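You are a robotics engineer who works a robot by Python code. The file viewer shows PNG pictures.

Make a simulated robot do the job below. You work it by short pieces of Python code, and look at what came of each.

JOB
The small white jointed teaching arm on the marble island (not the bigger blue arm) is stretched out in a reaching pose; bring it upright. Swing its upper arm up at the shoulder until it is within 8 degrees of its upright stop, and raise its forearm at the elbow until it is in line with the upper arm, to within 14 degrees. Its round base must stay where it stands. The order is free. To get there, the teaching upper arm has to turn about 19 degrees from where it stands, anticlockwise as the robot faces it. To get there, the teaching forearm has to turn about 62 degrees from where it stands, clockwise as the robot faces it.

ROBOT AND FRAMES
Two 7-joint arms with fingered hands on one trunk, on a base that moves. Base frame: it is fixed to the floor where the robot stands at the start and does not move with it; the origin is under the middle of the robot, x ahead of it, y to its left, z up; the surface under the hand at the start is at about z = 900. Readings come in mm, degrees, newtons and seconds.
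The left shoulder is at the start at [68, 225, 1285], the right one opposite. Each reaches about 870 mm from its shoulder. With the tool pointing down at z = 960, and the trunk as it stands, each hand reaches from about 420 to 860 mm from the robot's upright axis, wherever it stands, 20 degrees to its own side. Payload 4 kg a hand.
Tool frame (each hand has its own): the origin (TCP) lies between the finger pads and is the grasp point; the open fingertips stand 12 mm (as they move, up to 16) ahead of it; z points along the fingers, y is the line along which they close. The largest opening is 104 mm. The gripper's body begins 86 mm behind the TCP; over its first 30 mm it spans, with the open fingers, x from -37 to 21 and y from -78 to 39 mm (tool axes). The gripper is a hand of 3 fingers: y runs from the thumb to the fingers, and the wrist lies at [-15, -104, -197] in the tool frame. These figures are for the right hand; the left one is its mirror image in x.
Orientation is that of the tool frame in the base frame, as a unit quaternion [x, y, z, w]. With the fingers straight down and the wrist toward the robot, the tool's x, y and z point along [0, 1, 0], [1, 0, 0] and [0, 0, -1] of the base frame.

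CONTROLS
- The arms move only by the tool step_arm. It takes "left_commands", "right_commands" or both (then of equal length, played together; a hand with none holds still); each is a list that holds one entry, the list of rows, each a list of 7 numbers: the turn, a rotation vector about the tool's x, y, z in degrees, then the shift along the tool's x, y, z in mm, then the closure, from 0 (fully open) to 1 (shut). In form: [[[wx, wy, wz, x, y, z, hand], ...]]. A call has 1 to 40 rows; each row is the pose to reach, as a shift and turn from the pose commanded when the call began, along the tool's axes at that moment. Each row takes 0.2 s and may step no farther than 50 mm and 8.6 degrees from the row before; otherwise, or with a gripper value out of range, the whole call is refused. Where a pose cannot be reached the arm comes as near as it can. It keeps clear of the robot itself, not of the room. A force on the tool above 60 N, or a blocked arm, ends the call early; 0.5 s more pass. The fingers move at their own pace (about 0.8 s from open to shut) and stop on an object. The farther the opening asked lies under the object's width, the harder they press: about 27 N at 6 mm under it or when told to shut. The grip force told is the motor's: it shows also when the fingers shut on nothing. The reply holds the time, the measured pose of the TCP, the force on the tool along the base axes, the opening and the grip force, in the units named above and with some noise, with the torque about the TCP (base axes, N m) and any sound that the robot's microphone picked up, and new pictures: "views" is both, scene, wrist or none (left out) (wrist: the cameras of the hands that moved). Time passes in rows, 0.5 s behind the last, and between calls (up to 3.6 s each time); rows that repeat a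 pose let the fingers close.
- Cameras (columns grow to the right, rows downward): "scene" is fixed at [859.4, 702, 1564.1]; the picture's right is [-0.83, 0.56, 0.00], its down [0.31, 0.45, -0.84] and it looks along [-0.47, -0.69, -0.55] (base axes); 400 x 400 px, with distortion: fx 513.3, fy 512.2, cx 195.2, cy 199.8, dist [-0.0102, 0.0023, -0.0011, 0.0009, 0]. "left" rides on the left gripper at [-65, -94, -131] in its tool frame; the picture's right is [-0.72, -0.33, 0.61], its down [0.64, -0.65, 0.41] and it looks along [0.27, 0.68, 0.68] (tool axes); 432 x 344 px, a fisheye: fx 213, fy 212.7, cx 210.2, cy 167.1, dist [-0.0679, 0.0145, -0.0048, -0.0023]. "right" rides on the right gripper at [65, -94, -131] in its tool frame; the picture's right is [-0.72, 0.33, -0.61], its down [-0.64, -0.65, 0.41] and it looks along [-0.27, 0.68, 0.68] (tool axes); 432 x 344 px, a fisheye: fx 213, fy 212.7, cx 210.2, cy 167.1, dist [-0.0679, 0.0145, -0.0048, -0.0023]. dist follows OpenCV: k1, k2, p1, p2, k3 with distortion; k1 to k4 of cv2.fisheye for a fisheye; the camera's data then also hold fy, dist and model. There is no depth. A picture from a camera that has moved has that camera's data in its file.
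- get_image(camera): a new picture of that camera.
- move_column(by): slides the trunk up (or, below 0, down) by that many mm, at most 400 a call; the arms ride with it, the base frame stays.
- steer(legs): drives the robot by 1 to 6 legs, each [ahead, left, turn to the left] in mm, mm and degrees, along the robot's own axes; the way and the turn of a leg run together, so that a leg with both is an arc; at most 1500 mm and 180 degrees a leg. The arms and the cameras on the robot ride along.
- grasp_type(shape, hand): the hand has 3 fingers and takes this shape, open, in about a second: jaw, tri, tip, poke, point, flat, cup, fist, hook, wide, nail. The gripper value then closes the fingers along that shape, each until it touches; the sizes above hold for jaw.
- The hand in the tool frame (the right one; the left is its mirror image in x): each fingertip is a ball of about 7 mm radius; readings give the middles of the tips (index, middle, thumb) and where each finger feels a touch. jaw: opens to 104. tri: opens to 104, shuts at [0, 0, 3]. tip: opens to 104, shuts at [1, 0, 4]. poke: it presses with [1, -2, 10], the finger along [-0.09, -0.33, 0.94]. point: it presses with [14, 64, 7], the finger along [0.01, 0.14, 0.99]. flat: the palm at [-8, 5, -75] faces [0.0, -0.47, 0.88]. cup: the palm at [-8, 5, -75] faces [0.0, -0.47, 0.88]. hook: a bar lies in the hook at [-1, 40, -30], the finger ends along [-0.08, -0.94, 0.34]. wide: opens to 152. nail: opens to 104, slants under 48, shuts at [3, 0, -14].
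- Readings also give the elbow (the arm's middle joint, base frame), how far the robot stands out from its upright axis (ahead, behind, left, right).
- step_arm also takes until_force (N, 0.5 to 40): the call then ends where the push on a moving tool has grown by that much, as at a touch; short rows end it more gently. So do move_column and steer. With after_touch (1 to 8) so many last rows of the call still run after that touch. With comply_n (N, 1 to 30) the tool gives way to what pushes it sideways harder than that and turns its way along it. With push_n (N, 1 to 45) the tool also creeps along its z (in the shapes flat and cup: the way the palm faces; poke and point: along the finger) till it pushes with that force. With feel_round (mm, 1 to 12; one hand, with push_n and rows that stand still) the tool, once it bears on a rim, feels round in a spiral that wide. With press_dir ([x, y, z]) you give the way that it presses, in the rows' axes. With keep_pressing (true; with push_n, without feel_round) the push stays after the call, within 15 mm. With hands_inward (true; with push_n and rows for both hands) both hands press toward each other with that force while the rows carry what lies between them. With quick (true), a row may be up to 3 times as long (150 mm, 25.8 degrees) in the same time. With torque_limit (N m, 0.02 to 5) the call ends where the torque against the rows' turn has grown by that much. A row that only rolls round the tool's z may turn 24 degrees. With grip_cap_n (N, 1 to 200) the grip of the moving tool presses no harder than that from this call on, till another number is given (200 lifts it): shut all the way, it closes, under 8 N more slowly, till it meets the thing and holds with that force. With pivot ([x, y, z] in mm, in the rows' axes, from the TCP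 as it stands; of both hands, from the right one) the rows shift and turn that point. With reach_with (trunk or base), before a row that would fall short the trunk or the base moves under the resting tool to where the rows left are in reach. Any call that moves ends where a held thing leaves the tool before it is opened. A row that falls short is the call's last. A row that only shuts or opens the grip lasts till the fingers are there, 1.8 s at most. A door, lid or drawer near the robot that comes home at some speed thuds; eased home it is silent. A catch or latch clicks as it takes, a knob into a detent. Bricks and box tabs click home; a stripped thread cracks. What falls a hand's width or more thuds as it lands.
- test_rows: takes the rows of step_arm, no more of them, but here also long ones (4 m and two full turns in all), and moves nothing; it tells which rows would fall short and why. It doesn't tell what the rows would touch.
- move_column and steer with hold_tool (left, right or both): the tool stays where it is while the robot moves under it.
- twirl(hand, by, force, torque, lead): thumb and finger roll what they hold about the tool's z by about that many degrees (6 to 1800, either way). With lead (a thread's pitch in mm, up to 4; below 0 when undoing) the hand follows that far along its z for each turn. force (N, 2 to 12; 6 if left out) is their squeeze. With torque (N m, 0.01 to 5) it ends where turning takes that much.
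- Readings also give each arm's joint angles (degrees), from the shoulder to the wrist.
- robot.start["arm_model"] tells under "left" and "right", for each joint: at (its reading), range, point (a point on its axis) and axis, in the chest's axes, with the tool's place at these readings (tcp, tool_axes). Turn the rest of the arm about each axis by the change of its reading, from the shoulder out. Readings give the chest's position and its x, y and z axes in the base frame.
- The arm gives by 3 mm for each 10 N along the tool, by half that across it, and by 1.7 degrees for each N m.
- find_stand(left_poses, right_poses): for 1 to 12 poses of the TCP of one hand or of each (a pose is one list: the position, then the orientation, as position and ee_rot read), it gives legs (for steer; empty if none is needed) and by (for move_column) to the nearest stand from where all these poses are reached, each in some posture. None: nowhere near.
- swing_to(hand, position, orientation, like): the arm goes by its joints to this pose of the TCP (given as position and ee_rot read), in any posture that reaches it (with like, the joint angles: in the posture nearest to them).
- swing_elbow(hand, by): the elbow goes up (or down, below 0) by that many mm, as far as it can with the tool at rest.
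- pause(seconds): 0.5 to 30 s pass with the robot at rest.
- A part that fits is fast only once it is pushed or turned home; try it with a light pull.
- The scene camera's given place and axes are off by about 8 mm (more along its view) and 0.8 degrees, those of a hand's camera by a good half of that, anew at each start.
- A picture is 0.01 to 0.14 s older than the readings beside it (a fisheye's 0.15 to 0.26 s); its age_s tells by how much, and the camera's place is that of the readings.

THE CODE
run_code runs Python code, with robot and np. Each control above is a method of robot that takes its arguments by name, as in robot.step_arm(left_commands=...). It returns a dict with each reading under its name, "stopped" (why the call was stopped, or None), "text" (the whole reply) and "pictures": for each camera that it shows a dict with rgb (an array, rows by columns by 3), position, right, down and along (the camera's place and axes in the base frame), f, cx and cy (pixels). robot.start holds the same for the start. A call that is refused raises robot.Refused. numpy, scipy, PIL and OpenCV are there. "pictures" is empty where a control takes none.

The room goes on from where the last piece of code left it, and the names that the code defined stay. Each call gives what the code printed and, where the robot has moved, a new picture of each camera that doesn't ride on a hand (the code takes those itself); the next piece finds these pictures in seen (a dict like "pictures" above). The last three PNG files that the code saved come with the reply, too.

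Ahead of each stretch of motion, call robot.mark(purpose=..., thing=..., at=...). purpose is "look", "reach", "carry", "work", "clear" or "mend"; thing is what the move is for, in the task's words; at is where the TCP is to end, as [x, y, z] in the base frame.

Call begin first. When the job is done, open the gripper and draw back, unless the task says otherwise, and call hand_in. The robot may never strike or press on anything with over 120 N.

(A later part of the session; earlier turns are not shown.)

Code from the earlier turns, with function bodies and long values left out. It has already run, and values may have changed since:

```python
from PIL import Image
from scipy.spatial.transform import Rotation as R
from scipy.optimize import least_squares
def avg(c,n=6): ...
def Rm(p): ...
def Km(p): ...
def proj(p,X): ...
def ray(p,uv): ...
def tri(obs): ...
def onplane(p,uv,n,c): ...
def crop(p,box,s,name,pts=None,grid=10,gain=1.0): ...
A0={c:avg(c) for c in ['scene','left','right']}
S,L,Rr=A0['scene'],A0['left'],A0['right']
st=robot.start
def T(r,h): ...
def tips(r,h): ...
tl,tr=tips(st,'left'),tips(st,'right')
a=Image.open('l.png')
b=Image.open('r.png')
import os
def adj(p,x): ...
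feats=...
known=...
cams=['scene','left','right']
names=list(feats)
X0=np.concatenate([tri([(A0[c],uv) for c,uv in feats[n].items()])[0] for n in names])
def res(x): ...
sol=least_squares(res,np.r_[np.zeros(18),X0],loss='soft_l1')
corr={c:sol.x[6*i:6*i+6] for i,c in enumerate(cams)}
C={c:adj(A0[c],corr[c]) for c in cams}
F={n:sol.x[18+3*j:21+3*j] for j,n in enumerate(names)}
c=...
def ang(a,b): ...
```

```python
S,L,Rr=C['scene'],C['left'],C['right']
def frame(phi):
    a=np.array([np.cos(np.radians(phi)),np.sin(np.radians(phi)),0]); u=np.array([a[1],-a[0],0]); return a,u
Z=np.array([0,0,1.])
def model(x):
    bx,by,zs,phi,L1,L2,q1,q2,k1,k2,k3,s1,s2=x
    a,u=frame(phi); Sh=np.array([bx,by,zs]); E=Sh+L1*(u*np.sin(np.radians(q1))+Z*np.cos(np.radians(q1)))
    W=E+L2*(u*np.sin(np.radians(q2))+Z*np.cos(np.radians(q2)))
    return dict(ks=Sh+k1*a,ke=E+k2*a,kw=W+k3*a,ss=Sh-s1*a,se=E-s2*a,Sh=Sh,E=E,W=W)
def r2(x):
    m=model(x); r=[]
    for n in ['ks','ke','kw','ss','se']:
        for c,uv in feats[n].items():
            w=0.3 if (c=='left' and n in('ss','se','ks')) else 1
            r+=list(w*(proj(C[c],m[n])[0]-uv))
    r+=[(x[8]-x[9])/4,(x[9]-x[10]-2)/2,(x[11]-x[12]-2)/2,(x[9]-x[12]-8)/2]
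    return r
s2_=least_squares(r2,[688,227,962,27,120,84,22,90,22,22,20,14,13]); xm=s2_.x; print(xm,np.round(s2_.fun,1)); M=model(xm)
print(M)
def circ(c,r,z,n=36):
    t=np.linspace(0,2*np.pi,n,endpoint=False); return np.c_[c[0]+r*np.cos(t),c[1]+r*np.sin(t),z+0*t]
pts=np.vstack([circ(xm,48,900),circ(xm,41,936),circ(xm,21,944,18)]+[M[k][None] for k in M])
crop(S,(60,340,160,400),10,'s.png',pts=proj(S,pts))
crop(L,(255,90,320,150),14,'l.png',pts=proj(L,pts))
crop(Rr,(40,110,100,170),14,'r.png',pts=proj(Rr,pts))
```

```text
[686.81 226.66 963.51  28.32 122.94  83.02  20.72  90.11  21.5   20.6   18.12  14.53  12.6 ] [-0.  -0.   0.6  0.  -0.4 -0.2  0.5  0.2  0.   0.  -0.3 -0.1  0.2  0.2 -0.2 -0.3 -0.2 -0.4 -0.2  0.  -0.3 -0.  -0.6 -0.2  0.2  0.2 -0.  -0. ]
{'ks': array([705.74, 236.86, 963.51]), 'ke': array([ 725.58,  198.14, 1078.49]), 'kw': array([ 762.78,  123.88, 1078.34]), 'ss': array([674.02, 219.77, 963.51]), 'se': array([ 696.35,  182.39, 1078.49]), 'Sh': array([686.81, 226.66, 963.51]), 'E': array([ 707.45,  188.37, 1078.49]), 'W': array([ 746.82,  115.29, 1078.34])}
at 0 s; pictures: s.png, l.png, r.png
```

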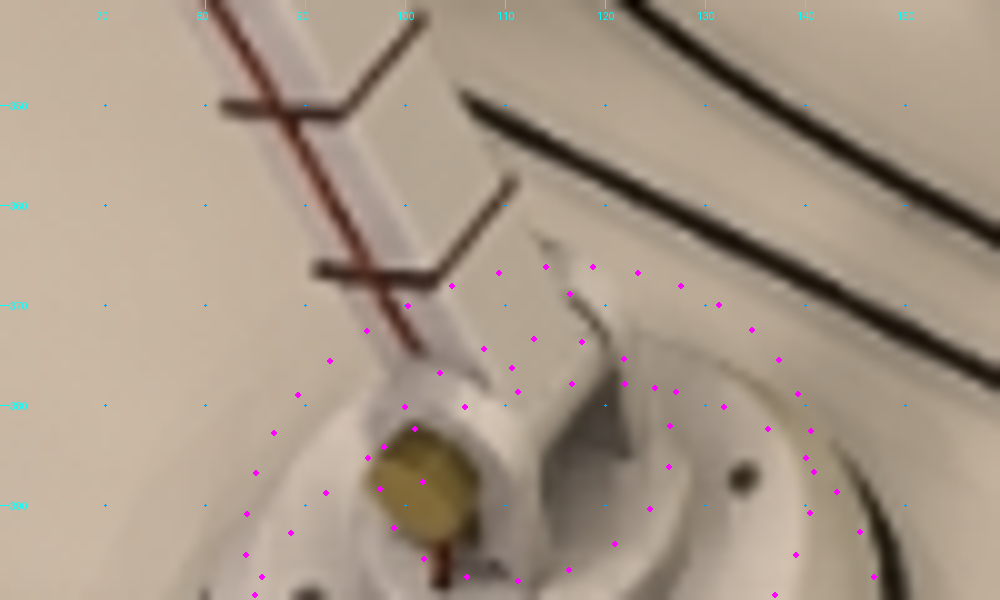

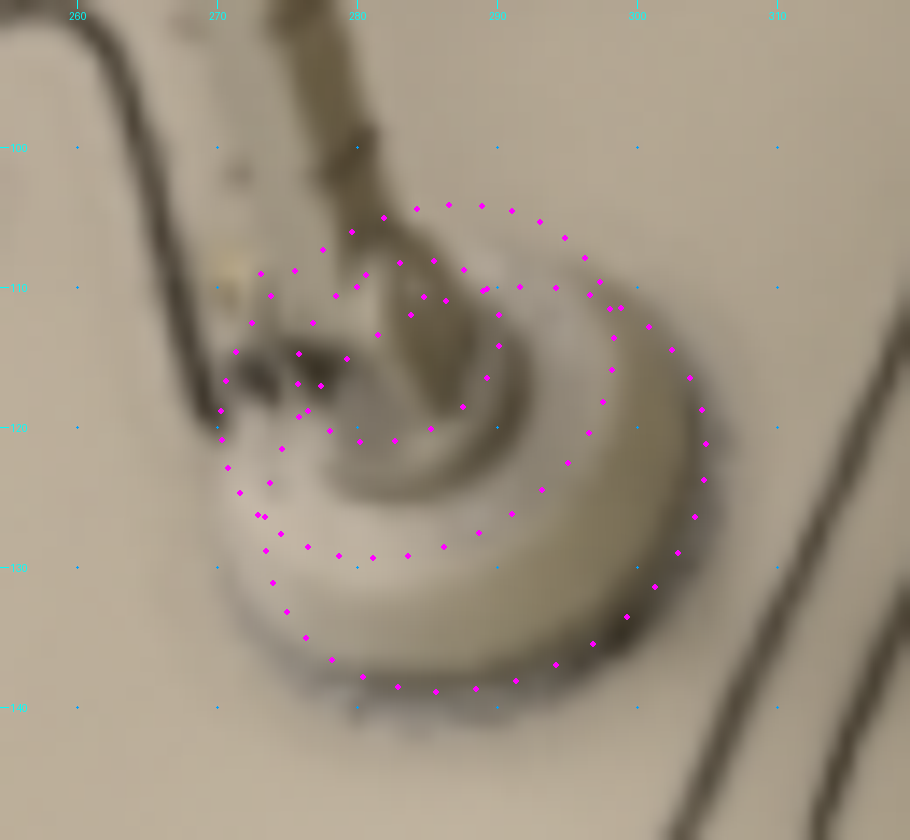

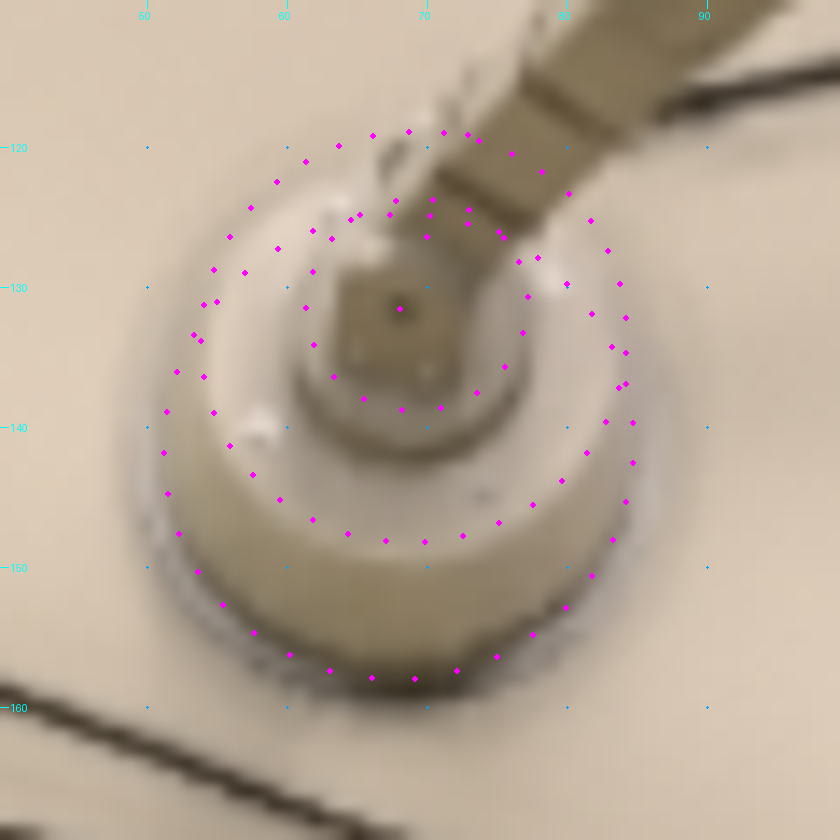

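```python
top={'right':[(54,133),(55.5,141),(60,146.5),(68,149.3),(76,147.5),(81.5,142.5),(83.7,136),(56.5,127)],
     'left':[(298.3,116),(296.5,124),(291,129.5),(283,131.7),(296.5,110.5)],
     'scene':[(139.3,391),(137,382),(131,376.5),(138,398),(85.5,395),(89,386),(94,380)]}
tur={'right':[(60.5,136),(63,140.5),(68.5,142.5),(74.5,140.5),(77.3,136)],'left':[(292.5,117),(289.5,123),(283,125.3),(278.5,124)]}
def r3(x):
    r=[]
    for D,rad in ((top,x[3]),(tur,x[4])):
        for c in D:
            for uv in D[c]:
                X=onplane(C[c],uv,Z,x[2]); r.append(np.hypot(X[0]-x[0],X[1]-x[1])-rad)
    return r
s3=least_squares(r3,[687,227,930,40,22]); print(s3.x,np.round(s3.fun,1))
print(onplane(S,(133.7,387.3),Z,s3.x[2]),onplane(Rr,(58,140),Z,s3.x[2]),onplane(Rr,(74,145),Z,s3.x[2]),onplane(Rr,(78.5,129.5),Z,s3.x[2]))
# island edge
print([onplane(S,uv,Z,900) for uv in [(0,217),(200,298),(390,378)]])
a,u=frame(xm[3]); B=np.array([*s3.x[:2],s3.x[2]])
def rot_from(t1,t2,w1,w2):
    def bas(p,q):
        p=np.array(p,float);p/=np.linalg.norm(p);q=np.array(q,float);q=q-p*(p@q);q/=np.linalg.norm(q);return np.c_[p,q,np.cross(p,q)]
    return bas(w1,w2)@bas(t1,t2).T
# right: flat hand
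fT=np.array([0,.88,.47]); tipR=np.array([12,107,-19.])
RR=rot_from(fT,[1,0,0],a,(-u+Z))
def pl(uu,zz,aa=0): return M['Sh']+uu*u+zz*Z+aa*a
pR0=pl(105,90,8)-RR@tipR; pR1=pl(20,185,8)-RR@tipR
# left: poke
fL=np.array([.09,-.33,.94]); tipL=np.array([-1,-2,10.])
hd=np.array([np.cos(np.radians(-10)),np.sin(np.radians(-10)),0]); lean=np.radians(18)
RL=rot_from(fL,[0,1,0],-Z*np.cos(lean)+hd*np.sin(lean),hd)
pL=B-32*a-RL@tipL
q=lambda Rt:list(R.from_matrix(Rt).as_quat())
print(RR,RL,pR0,pR1,pL,sep='\n')
def rows_to(R0,p0,poses,g):
    out=[]
    for i,(Rt,p) in enumerate(poses):
        gi=g[i] if hasattr(g,'__len__') else g
        out.append([*map(float,np.degrees(R.from_matrix(R0.T@Rt).as_rotvec())),*map(float,R0.T@(p-p0)),float(gi)])
    return [out]
R0r,p0r=T(st,'right'); R0l,p0l=T(st,'left')
print(robot.test_rows(right_commands=rows_to(R0r,p0r,[(RR,pR0-60*a),(RR,pR0),(RR,pR1)],0))['text'])
print(robot.test_rows(left_commands=rows_to(R0l,p0l,[(RL,pL+50*Z),(RL,pL)],0))['text'])
```

```text
[689.29 228.24 924.79  40.72  22.79] [ 1.  -0.3 -0.3 -0.1  0.   0.2  0.   0.9 -1.   1.1  2.1  0.8 -0.4 -1.4  0.2  0.1 -2.5 -1.1 -0.   1.   0.6  0.3 -0.4  0.1  0.7  0.1 -0.4 -1.2  0.1]
[657.05 233.92 924.79] [657.36 237.36 924.79] [679.27 197.45 924.79] [718.42 220.73 924.79]
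[array([ 676.11, -379.53,  900.  ]), array([452.48, 112.93, 900.  ]), array([315.53, 431.32, 900.  ])]
[[-0.34  0.93  0.12]
 [ 0.62  0.13  0.77]
 [ 0.71  0.33 -0.62]]
[[ 0.23  0.78  0.58]
 [ 0.97 -0.14 -0.2 ]
 [-0.08  0.61 -0.79]]
[649.95 131.84 997.53]
[ 609.63  206.67 1092.53]
[657.15 215.74 933.85]
every row is in reach
right fingertips at the last pose, as now bent (base frame): [[661.0, 219.0, 1116.0], [668.0, 209.0, 1104.0], [553.0, 200.0, 1073.0]]
every row is in reach
left fingertips at the last pose, as now bent (base frame): [[701.0, 200.0, 970.0], [707.0, 216.0, 968.0], [610.0, 222.0, 899.0]]
at 0 s; pictures: scene
```

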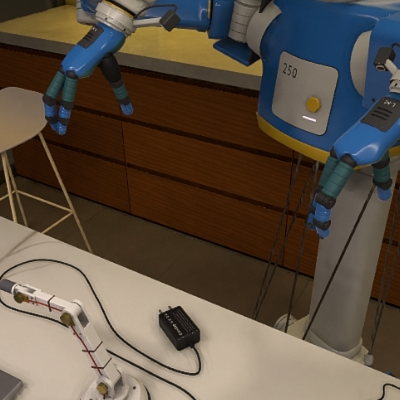

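```python
B=np.array([688.5,227.7,926.])
pL=B-32*a-RL@tipL
robot.mark(purpose='reach',thing='round base of the white teaching arm',at=[float(v) for v in pL])
r=robot.grasp_type(shape='poke',hand='left')
robot.mark(purpose='reach',thing='forearm of the white teaching arm',at=[float(v) for v in pR0])
r=robot.grasp_type(shape='flat',hand='right')
print(r['text'])
for c in ['left','right']:
    p=robot.get_image(camera=c)['pictures'][c]
    crop(p,(0,0,432,344),2,c+'.png',grid=0,gain=1.3)
p=robot.get_image(camera='scene')['pictures']['scene']; crop(p,(0,0,400,270),3,'s.png',grid=0,gain=1.4)
```

```text
clock: 2.5
left_position: [404.3, 370.4, 1219.5]
left_ee_rot: [0.707, 0.707, -0.001, 0.001]
left_wrist_force: [-0.2, 0.1, 0.5]
left_ft_torque: [0.02, 0.0, -0.03]
left_gripper_width: 0.0
left_grip_force: 0.1
left_shape: poke
left_fingertips: [[-1.8, 0.9, 2.4], [8.9, -4.2, -47.1], [-6.3, -3.1, -40.8]]
left_joint angles: [-5.0, 79.6, 39.0, 133.2, 82.9, -92.3, 35.1]
left_elbow: [82.4, 542.6, 1247.0]
right_position: [560.9, -18.4, 1243.9]
right_ee_rot: [0.707, 0.708, -0.001, 0.001]
right_wrist_force: [0.4, 0.2, 0.1]
right_ft_torque: [0.0, 0.0, 0.01]
right_gripper_width: 0.1
right_grip_force: 0.1
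right_shape: flat
right_fingertips: [[11.0, 93.5, -20.1], [-11.2, 103.0, -15.5], [48.9, 50.6, -44.7]]
right_joint angles: [88.5, 44.5, -55.4, 106.8, -115.1, 98.3, -105.1]
right_elbow: [384.6, -335.9, 1350.5]
trunk travel left (down, up): [-700.0, 240.0]
robot x, y, heading: [1.2, 1.3, 0.1]
stands out: [674.0, 340.0, 617.0, 400.0]
chest position: [1.9, 2.9, 1283.7]
chest axes: [[1.0, 0.0, -0.0022], [0.0, 1.0, -0.0015], [0.0022, 0.0015, 1.0]]
at 2 s; pictures: scene, left.png, right.png, s.png
```

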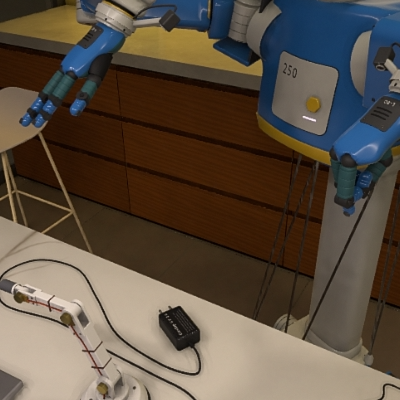

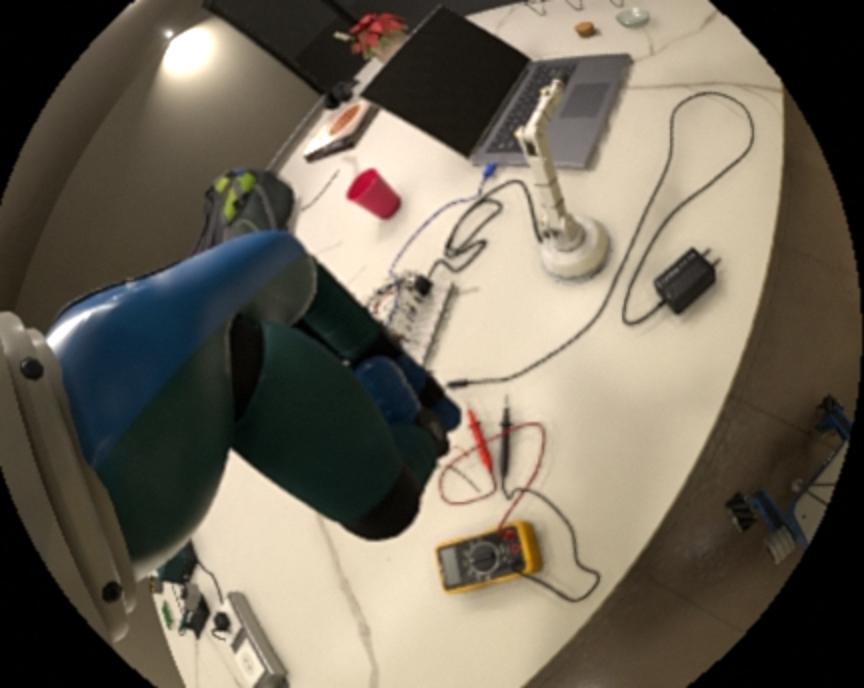

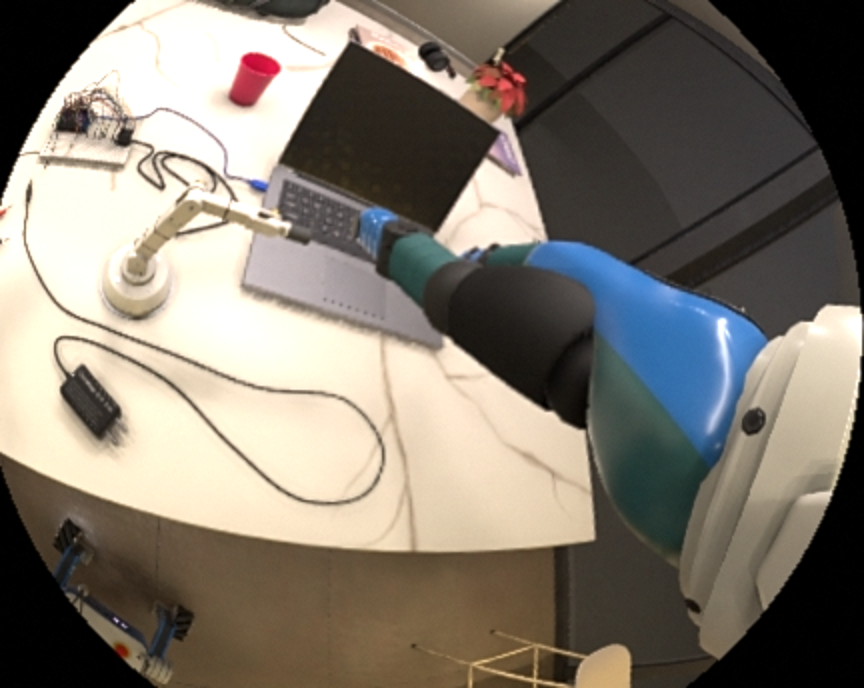

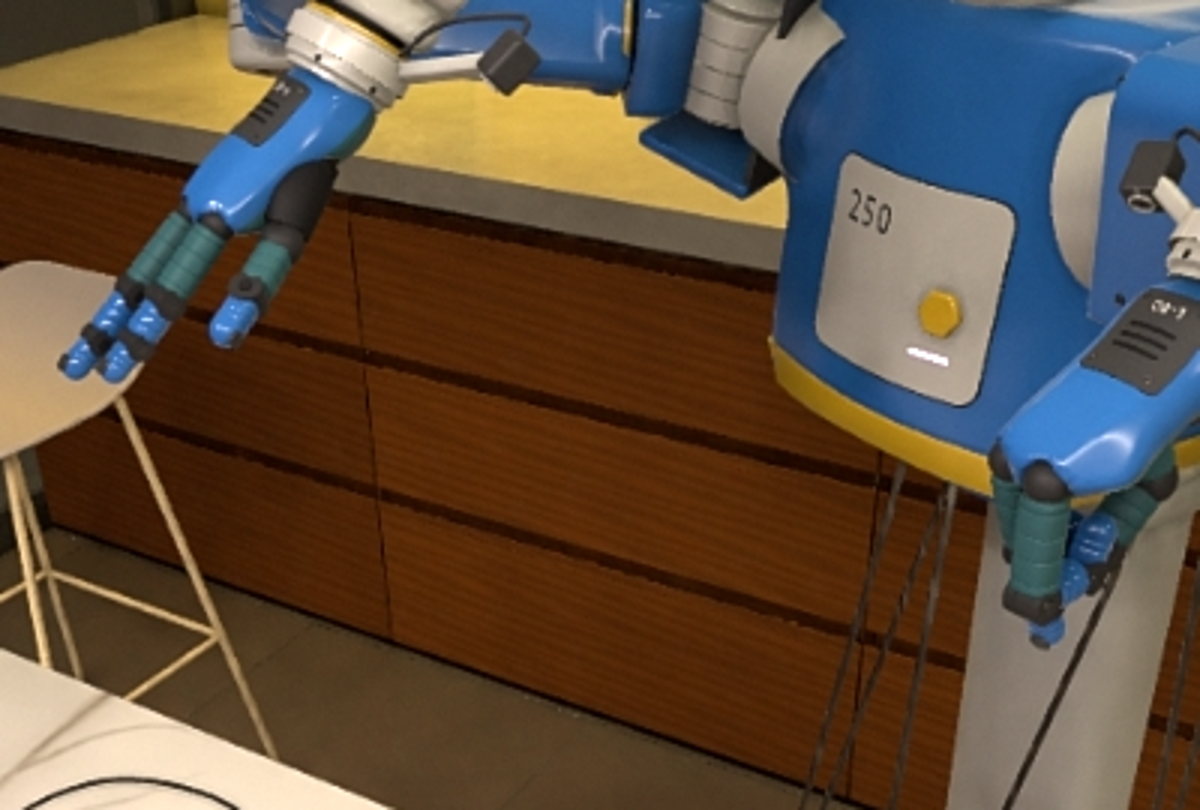

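```python
cur=r
S1=adj(avg('scene'),corr['scene'])
Rt,pt=T(cur,'left')
crop(S1,(320,135,400,225),10,'s.png',pts=proj(S1,tips(cur,'left')),gain=1.7)
for nm,uv,xx in [('pip mid',(344.3,201),10),('mcp mid',(346.5,161.5),12),('dip mid',(366,193),9.5),('mcp idx',(334,156),-11),('pip idx',(339,187),-5)]:
    X=onplane(S1,uv,Rt[:,0],Rt[:,0]@pt+xx); print(nm,Rt.T@(X-pt))
Rt,pt=T(cur,'right')
crop(S1,(10,50,120,135),10,'s2.png',pts=proj(S1,tips(cur,'right')),gain=1.7)
for nm,uv,xx in [('mcp idx',(72,75),11),('pip idx',(55,101),11),('dip idx',(45,115),11),('tip',(38.5,122),11)]:
    X=onplane(S1,uv,Rt[:,0],Rt[:,0]@pt+xx); print(nm,Rt.T@(X-pt))
```

```text
pip mid [ 10.    28.2  -24.59]
mcp mid [ 12.    38.53 -80.32]
dip mid [  9.5  -10.89 -21.06]
mcp idx [-11.    32.03 -75.34]
pip idx [ -5.    22.36 -34.1 ]
mcp idx [ 11.    29.81 -77.88]
pip idx [ 11.    61.34 -45.27]
dip idx [ 11.    79.65 -27.93]
tip [ 11.    91.   -19.82]
at 2 s; pictures: s.png, s2.png
```

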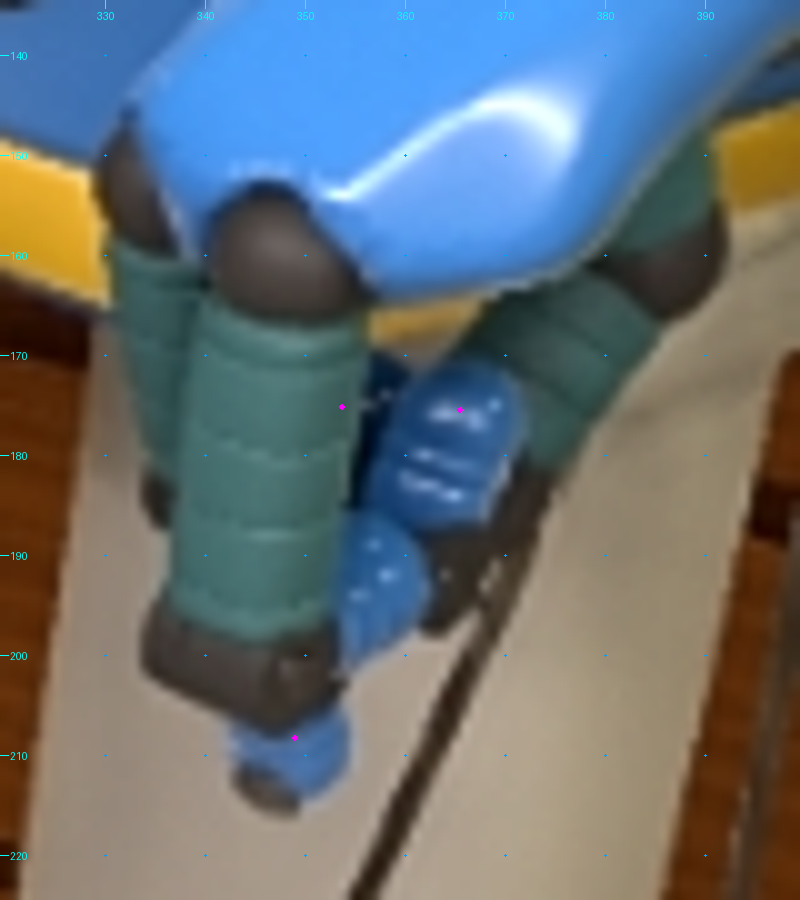

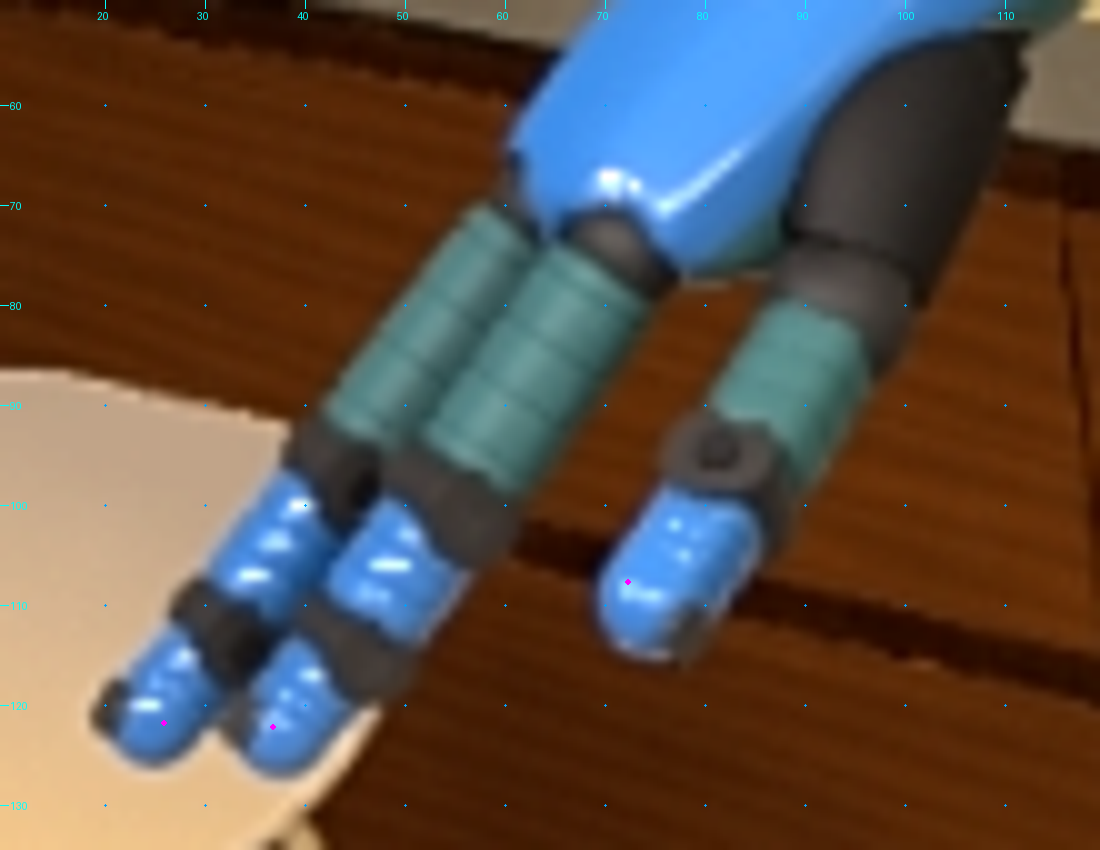

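```python
from scipy.spatial.transform import Slerp
tipR=np.array([11,93.5,-20.1]); tipL=np.array([-1.8,0.9,2.4])
RR=rot_from([0,.8,.6],[1,0,0],a,(-u+Z))
hd=np.array([np.cos(np.radians(18)),np.sin(np.radians(18)),0]); lean=np.radians(27)
RL=rot_from(fL,[0,1,0],-Z*np.cos(lean)+hd*np.sin(lean),hd)
def uza(X): d=np.atleast_2d(X)-M['Sh']; return np.c_[d@u,d@Z,d@a]
pressC=B-33*a+7*Z
for nm,v in [('pip',(10,28.2,-24.6)),('mcp',(12,38.5,-80)),('thumb ip',(-10,-11,-21)),('thumb mcp',(-15,-40,-55)),('cam',(-65,-94,-131)),('wrist',(15,-104,-197))]:
    X=pressC+RL@(np.array(v)-tipL); print(nm,X,uza(X))
def path(R0,t0,R1,t1,tip,n,bow=np.zeros(3)):
    sl=Slerp([0,1],R.from_matrix([R0,R1])); out=[]
    for i in range(1,n+1):
        s=i/n; s=0.5*s+0.5*(3*s*s-2*s**3)
        Rt=sl(s).as_matrix(); out.append((Rt,t0+(t1-t0)*s+bow*4*s*(1-s)-Rt@tip))
    return out
R0r,p0r=T(cur,'right'); R0l,p0l=T(cur,'left')
preL=pressC+35*Z-8*a; preR=pl(105.5,90,-50)
n=15
PL=path(R0l,p0l+R0l@tipL,RL,preL,tipL,n,bow=20*Z); PR=path(R0r,p0r+R0r@tipR,RR,preR,tipR,n)
rl=rows_to(R0l,p0l,PL,0); rr=rows_to(R0r,p0r,PR,0)
def steps(P,R0,p0):
    P=[(R0,p0)]+P
    return max(np.linalg.norm(P[i+1][1]-P[i][1]) for i in range(len(P)-1)),max(np.degrees(R.from_matrix(P[i][0].T@P[i+1][0]).magnitude()) for i in range(len(P)-1))
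print(steps(PL,R0l,p0l),steps(PR,R0r,p0r))
print(robot.test_rows(left_commands=rl,right_commands=rr)['text'])
```

```text
pip [655.28 225.75 970.53] [[-14.15   7.02 -28.19]]
mcp [ 622.04  222.59 1015.97] [[-27.14  52.46 -58.95]]
thumb ip [636.91 198.49 941.05] [[  1.14 -22.46 -57.29]]
thumb mcp [594.8  182.98 943.82] [[  -5.19  -19.68 -101.72]]
cam [517.17 113.04 960.4 ] [[  19.56   -3.1  -203.24]]
wrist [444.14 179.66 993.33] [[ -73.73   29.82 -235.93]]
(np.float64(32.51948168464558), np.float64(4.0752272658536475)) (np.float64(24.288514552948886), np.float64(4.743835254262453))
right hand would fall short: row 11, 12, 13 (row 11: joint 5 at its end (1 is at the shoulder); short by 11.0 mm and 2.0 degrees; another posture of the arm reaches the last pose; with reach_with the robot looks for a place from which the rows are in reach)
left fingertips at the last pose, as now bent (base frame): [[651.0, 208.0, 969.0], [609.0, 211.0, 1000.0], [618.0, 198.0, 997.0]]
right fingertips at the last pose, as now bent (base frame): [[691.0, 109.0, 1055.0], [708.0, 99.0, 1041.0], [635.0, 113.0, 1078.0]]
at 2 s; pictures: scene
```

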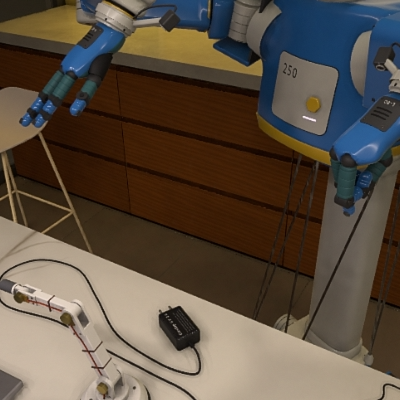

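```python
AM=robot.start['arm_model']
def fk(h,q,r=None):
    r=r or cur; m=AM[h]; Rc=np.array(r['chest axes']).T; pc=np.array(r['chest position'])
    Rt=np.eye(3); t=np.zeros(3); pts=[]
    for i in range(7):
        pts.append(Rt@np.array(m['point'][i])+t)
        ax=np.array(m['axis'][i]); ax=ax/np.linalg.norm(ax); Ri=R.from_rotvec(ax*np.radians(q[i]-m['at'][i])).as_matrix(); p=np.array(m['point'][i])
        t=Rt@(p-Ri@p)+t; Rt=Rt@Ri
    return Rc@Rt@np.array(m['tool_axes']).T, Rc@(Rt@np.array(m['tcp'])+t)+pc, np.array(pts)@Rc.T+pc
print(fk('right',cur['right_joint angles'])[:2],fk('left',cur['left_joint angles'])[:2])
def ik(h,Rt,p,q0,w=0.02):
    lo,hi=np.array(AM[h]['range']).T
    def f(q):
        R1,p1,_=fk(h,q); return np.r_[p1-p,3*np.degrees(R.from_matrix(R1.T@Rt).as_rotvec()),w*(q-q0)]
    s=least_squares(f,np.clip(q0,lo+1,hi-1),bounds=(lo,hi)); return s.x,np.linalg.norm(s.fun[:6])
qq=np.array(cur['right_joint angles'])
for Rt,p in PR:
    qq,e=ik('right',Rt,p,qq); print(qq,round(e,1),fk('right',qq)[2][3])
print()
qq=np.array(cur['left_joint angles'])
for Rt,p in PL[::2]:
    qq,e=ik('left',Rt,p,qq); print(qq,round(e,1),fk('left',qq)[2][3])
```

```text
(array([[-0.,  1., -0.],
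       [ 1.,  0.,  0.],
       [ 0., -0., -1.]]), array([ 557.1 ,  -19.  , 1244.82])) (array([[ 0.,  1.,  0.],
       [ 1., -0., -0.],
       [-0.,  0., -1.]]), array([ 400.56,  369.56, 1222.23]))
[  86.74   44.47  -55.68  107.39 -117.13   95.61 -104.41] 0.0 [ 386.06 -337.27 1340.06]
[  84.35   44.73  -55.78  109.01 -119.58   92.51 -102.86] 0.0 [ 385.18 -342.43 1327.86]
[  81.46   44.92  -56.03  110.69 -122.79   88.74 -101.08] 0.0 [ 383.65 -348.02 1312.89]
[  78.14   44.97  -56.45  112.21 -126.8    84.37  -99.13] 0.0 [ 381.29 -353.56 1295.4 ]
[  74.45   44.78  -57.04  113.37 -131.59   79.49  -97.06] 0.0 [ 377.92 -358.51 1275.6 ]
[  70.46   44.27  -57.75  113.96 -137.1    74.19  -94.94] 0.0 [ 373.39 -362.33 1253.75]
[  66.26   43.37  -58.48  113.82 -143.2    68.53  -92.82] 0.0 [ 367.59 -364.54 1230.19]
[  61.93   42.03  -59.1   112.84 -149.67   62.61  -90.72] 0.0 [ 360.42 -364.7  1205.39]
[  57.57   40.22  -59.44  110.99 -156.29   56.49  -88.7 ] 0.0 [ 351.89 -362.49 1179.93]
[  53.3    37.96  -59.4   108.35 -162.85   50.26  -86.78] 0.0 [ 342.08 -357.73 1154.54]
[  30.1    15.76  -33.46  104.02 -164.     50.6  -122.86] 1.0 [ 261.37 -277.68 1027.85]
[  25.14    9.48  -29.6   100.3  -164.     44.11 -131.12] 0.0 [ 235.38 -249.4  1007.41]
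[  24.11    8.89  -30.44   96.51 -162.96   36.65 -131.93] 0.0 [ 229.63 -246.61 1004.02]
[  23.73    8.51  -31.37   92.89 -161.64   30.23 -132.62] 0.0 [ 227.22 -244.48 1002.58]
[  23.77    8.33  -32.3    89.8  -160.36   25.12 -133.08] 0.0 [ 227.08 -243.04 1002.4 ]

[ -4.53  79.78  35.45 133.89  79.44 -88.96  36.94] 0.0 [  81.52  544.46 1243.49]
[ -2.3   79.75  26.42 136.8   69.35 -82.35  43.32] 0.0 [  89.79  543.56 1239.79]
[  4.41  76.35  10.93 139.19  52.31 -78.2   51.36] 0.0 [ 112.4   537.47 1217.17]
[ 10.67  66.68  -5.44 138.63  29.71 -77.14  56.35] 0.0 [ 141.25  515.89 1164.28]
[ 12.9   55.57 -18.31 133.33   6.58 -73.15  59.84] 0.0 [ 158.86  480.62 1108.55]
[ 13.55  45.48 -27.02 123.86 -13.83 -66.32  65.33] 0.0 [ 167.52  440.15 1064.6 ]
[ 14.4   37.29 -32.18 112.56 -30.74 -59.82  73.71] 0.0 [ 174.98  402.2  1036.08]
[ 15.72  31.72 -34.99 102.69 -43.1  -55.96  82.5 ] 0.0 [ 183.51  373.86 1021.59]
at 2 s; pictures: none, as the robot has not moved
```

```python
def RRof(roll,yaw=0,pitch=0):
    f=R.from_rotvec(Z*np.radians(yaw)).apply(a*np.cos(np.radians(pitch))-Z*np.sin(np.radians(pitch)))
    return rot_from([0,.8,.6],[1,0,0],f,-u*np.cos(np.radians(roll))+Z*np.sin(np.radians(roll)))
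R0r,p0r=T(cur,'right')
work=[pl(105.5,90,8),pl(92,122,8),pl(65,150,8),pl(40,170,8),pl(16,182,8)]
for roll,yaw,pitch in [(45,0,0),(45,5,5),(60,0,0),(60,5,5),(75,0,0),(75,5,5),(90,0,0),(90,5,5),(30,5,5),(60,8,8)]:
    Rx=RRof(roll,yaw,pitch)
    PRx=path(R0r,p0r+R0r@tipR,Rx,preR,tipR,15)
    full=PRx+[(Rx,w-Rx@tipR) for w in work]
    t=robot.test_rows(right_commands=rows_to(R0r,p0r,full,0))['text'].split('\n')[0]
    print(roll,yaw,pitch,t[:150])
    qq=np.array([24,8,-32,90,-150,25,-133.])
    for Rt,p in full[-5::2]:
        qq,e=ik('right',Rt,p,qq); print('    ',qq,round(e,1),fk('right',qq)[2][3])
```

```text
45 0 0 right hand would fall short: row 11, 12, 13, 19, 20 (row 11: joint 5 at its end (1 is at the shoulder); short by 11.0 mm and 2.0 degrees; another post
     [  33.34    4.18  -31.33   74.65 -155.79   20.25 -136.37] 0.0 [ 271.3  -211.57 1029.37]
     [  32.35   -4.25  -25.59   82.29 -164.     31.88 -137.19] 0.0 [ 259.88 -168.63 1026.69]
     [  28.08  -23.    -12.42   83.08 -164.     38.17 -160.53] 8.4 [ 217.8   -79.81 1034.98]
45 5 5 every row is in reach
     [  38.05   10.78  -35.79   76.05 -142.57   25.32 -138.81] 0.0 [ 295.81 -240.98 1049.55]
     [  38.97    5.63  -32.28   83.5  -153.06   36.12 -131.65] 0.0 [ 297.   -212.9  1050.07]
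     [  40.12   -0.62  -32.04   85.83 -161.44   42.02 -126.88] 0.0 [ 295.09 -177.45 1052.39]
60 0 0 right hand would fall short: row 20 (row 20: the arm would meet the robot's body; short by 27.0 mm and 0.0 degrees; another posture of the arm reaches
     [  33.01    3.72  -31.49   73.34 -145.57   15.97 -132.3 ] 0.0 [ 269.37 -209.3  1028.08]
     [  31.91   -4.29  -26.08   81.31 -158.33   27.44 -127.88] 0.0 [ 257.78 -168.66 1025.27]
     [  27.2   -23.    -14.65   83.1  -164.     35.25 -145.38] 0.5 [ 213.87  -79.5  1033.06]
60 5 5 every row is in reach
     [  36.58    8.97  -33.95   75.12 -133.88   22.61 -135.67] 0.0 [ 288.73 -233.42 1042.99]
     [  36.58    2.47  -29.2    82.82 -148.11   33.52 -126.8 ] 0.0 [ 284.69 -199.51 1040.49]
     [  37.16   -4.43  -28.63   85.23 -158.01   38.98 -121.7 ] 0.0 [ 279.11 -161.45 1042.45]
75 0 0 right hand would fall short: row 20 (row 20: the arm would meet the robot's body; short by 13.0 mm and 0.0 degrees; another posture of the arm reaches
     [  33.28    4.02  -33.15   72.15 -135.16   10.91 -127.05] 0.0 [ 270.37 -210.05 1028.76]
     [  30.74   -6.14  -24.89   80.3  -151.63   23.48 -122.38] 0.0 [ 250.69 -160.23 1022.5 ]
     [  29.74  -15.11  -23.08   82.46 -162.6    28.45 -119.97] 0.0 [ 234.4  -114.05 1027.55]
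75 5 5 every row is in reach
     [  34.9     6.58  -31.61   74.33 -124.85   20.45 -133.64] 0.0 [ 280.2  -223.05 1035.86]
     [  34.06   -1.49  -25.62   82.19 -143.26   31.4  -122.82] 0.0 [ 270.54 -181.97 1031.79]
     [  34.12   -9.09  -24.79   84.62 -154.55   36.3  -117.55] 0.0 [ 261.06 -141.07 1034.75]
90 0 0 right hand would fall short: row 20 (row 20: the arm would meet the robot's body; short by 10.0 mm and 0.0 degrees; another posture of the arm reaches
     [  34.5     5.46  -36.95   71.2  -127.05    4.4  -117.43] 0.0 [ 275.99 -215.29 1032.71]
     [  30.21   -6.92  -25.17   79.4  -146.23   18.83 -113.95] 0.0 [ 247.33 -156.37 1021.31]
     [  28.63  -16.87  -22.36   81.49 -157.82   23.99 -112.39] 0.0 [ 227.31 -106.15 1026.89]
90 5 5 every row is in reach
     [  32.54    2.59  -27.33   73.7  -116.12   19.98 -133.63] 0.0 [ 267.39 -205.26 1026.91]
     [  31.25   -6.92  -20.83   81.66 -138.56   30.33 -120.5 ] 0.0 [ 253.09 -157.29 1024.76]
     [  30.89  -15.11  -20.03   84.02 -150.91   34.35 -115.18] 0.0 [ 239.98 -114.37 1030.77]
30 5 5 right hand would fall short: row 20 (row 20: joint 5 at its end (1 is at the shoulder); short by 7.0 mm and 0.0 degrees; another posture of the arm re
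     [  39.52   12.36  -37.67   77.08 -150.92   28.19 -142.5 ] 0.0 [ 302.54 -247.24 1056.25]
     [  41.34    8.28  -35.21   84.22 -158.1    38.94 -136.98] 0.0 [ 308.24 -223.53 1060.36]
     [  47.67    8.51  -42.29   86.54 -164.     43.18 -122.68] 0.8 [ 330.97 -214.26 1084.91]
60 8 8 every row is in reach
     [  37.91    9.99  -32.65   75.24 -127.25   27.97 -140.59] 0.0 [ 295.59 -237.98 1049.14]
     [  38.85    4.74  -29.22   82.84 -141.52   37.51 -129.14] 0.0 [ 296.5  -209.39 1049.79]
     [  39.97   -1.43  -29.1    85.42 -151.33   42.58 -122.65] 0.0 [ 294.29 -174.36 1052.29]
at 2 s; pictures: scene
```

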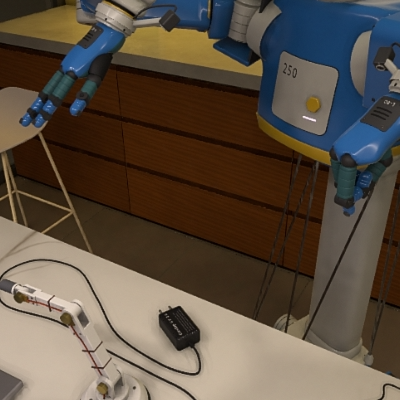

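```python
RR=RRof(65,7,6)
lean=np.radians(25); RL=rot_from(fL,[0,1,0],-Z*np.cos(lean)+hd*np.sin(lean),hd)
preR=pl(105.5,90,-50); preL=pressC+35*Z-8*a
n=15
PL=path(R0l,p0l+R0l@tipL,RL,preL,tipL,n,bow=20*Z); PR=path(R0r,p0r+R0r@tipR,RR,preR,tipR,n)
print(steps(PL,R0l,p0l),steps(PR,R0r,p0r))
full=PR+[(RR,w-RR@tipR) for w in work]
fullL=PL+[(RL,pressC-RL@tipL)]*len(work)
t=robot.test_rows(left_commands=rows_to(R0l,p0l,fullL,0),right_commands=rows_to(R0r,p0r,full,0))['text']; print(t)
if t.startswith('every row'):
    robot.mark(purpose='reach',thing='round base and forearm of the white teaching arm',at=[float(v) for v in pressC-RL@tipL])
    cur=robot.step_arm(left_commands=rows_to(R0l,p0l,PL,0),right_commands=rows_to(R0r,p0r,PR,0))
    print(cur['text'])
    cmdL=PL[-1]; cmdR=PR[-1]
    print(cmdL[1],cmdR[1])
    A1={c:adj(avg(c,4),corr[c]) for c in cams}
    pts=np.vstack([circ(B,41,926),circ(B,23,926,18)]+[M[k][None] for k in ['ss','se','ke','kw','W']]+[pressC-7*Z])
    crop(A1['left'],(0,0,432,344),3,'l.png',pts=proj(A1['left'],pts),grid=20,gain=1.2)
    crop(A1['right'],(0,0,432,344),3,'r.png',pts=proj(A1['right'],pts),grid=20,gain=1.2)
    crop(A1['scene'],(0,200,240,400),5,'s.png',pts=proj(A1['scene'],np.vstack([tips(cur,'left'),tips(cur,'right')])),grid=20,gain=1.2)
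```

```text
(np.float64(32.51544814266632), np.float64(3.922621724520827)) (np.float64(22.368889419145674), np.float64(5.595551561922495))
every row is in reach
left fingertips at the last pose, as now bent (base frame): [[658.0, 212.0, 934.0], [617.0, 215.0, 966.0], [626.0, 202.0, 963.0]]
right fingertips at the last pose, as now bent (base frame): [[699.0, 215.0, 1147.0], [713.0, 211.0, 1128.0], [652.0, 206.0, 1184.0]]
clock: 6.8
left_position: [649.4, 209.0, 970.7]
left_ee_rot: [0.559, 0.739, 0.277, 0.257]
left_wrist_force: [0.1, 0.2, 0.2]
left_ft_torque: [-0.01, 0.0, 0.0]
left_gripper_width: 0.0
left_grip_force: 0.2
left_shape: poke
left_fingertips: [[-1.8, 0.9, 2.4], [8.9, -4.2, -47.1], [-6.3, -3.1, -40.8]]
left_joint angles: [18.5, 36.0, -38.8, 104.7, -37.9, -60.2, 83.9]
left_elbow: [196.4, 393.4, 1039.3]
right_position: [603.0, 121.5, 1021.9]
right_ee_rot: [0.549, 0.63, 0.43, -0.341]
right_wrist_force: [0.6, -0.1, -0.7]
right_ft_torque: [0.01, -0.05, 0.0]
right_gripper_width: 96.0
right_grip_force: 0.2
right_shape: flat
right_fingertips: [[12.1, 95.3, -24.9], [-11.2, 106.2, -19.0], [40.8, 57.2, -46.9]]
right_joint angles: [37.3, 25.9, -49.9, 91.7, -152.7, 18.0, -94.5]
right_elbow: [289.3, -320.3, 1064.5]
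left joints allow a turn about the tool's z of: [350.0, -140.0]
right joints allow a turn about the tool's z of: [170.0, -110.0]
trunk travel left (down, up): [-700.0, 240.0]
robot x, y, heading: [1.2, 1.3, 0.1]
stands out: [719.0, 340.0, 471.0, 396.0]
chest position: [2.9, 0.9, 1284.3]
chest axes: [[1.0, 0.0, -0.0023], [0.0, 1.0, -0.0005], [0.0023, 0.0005, 1.0]]
[649.7  209.5  968.96] [ 603.29  121.25 1020.  ]
at 7 s; pictures: scene, l.png, r.png, s.png
```

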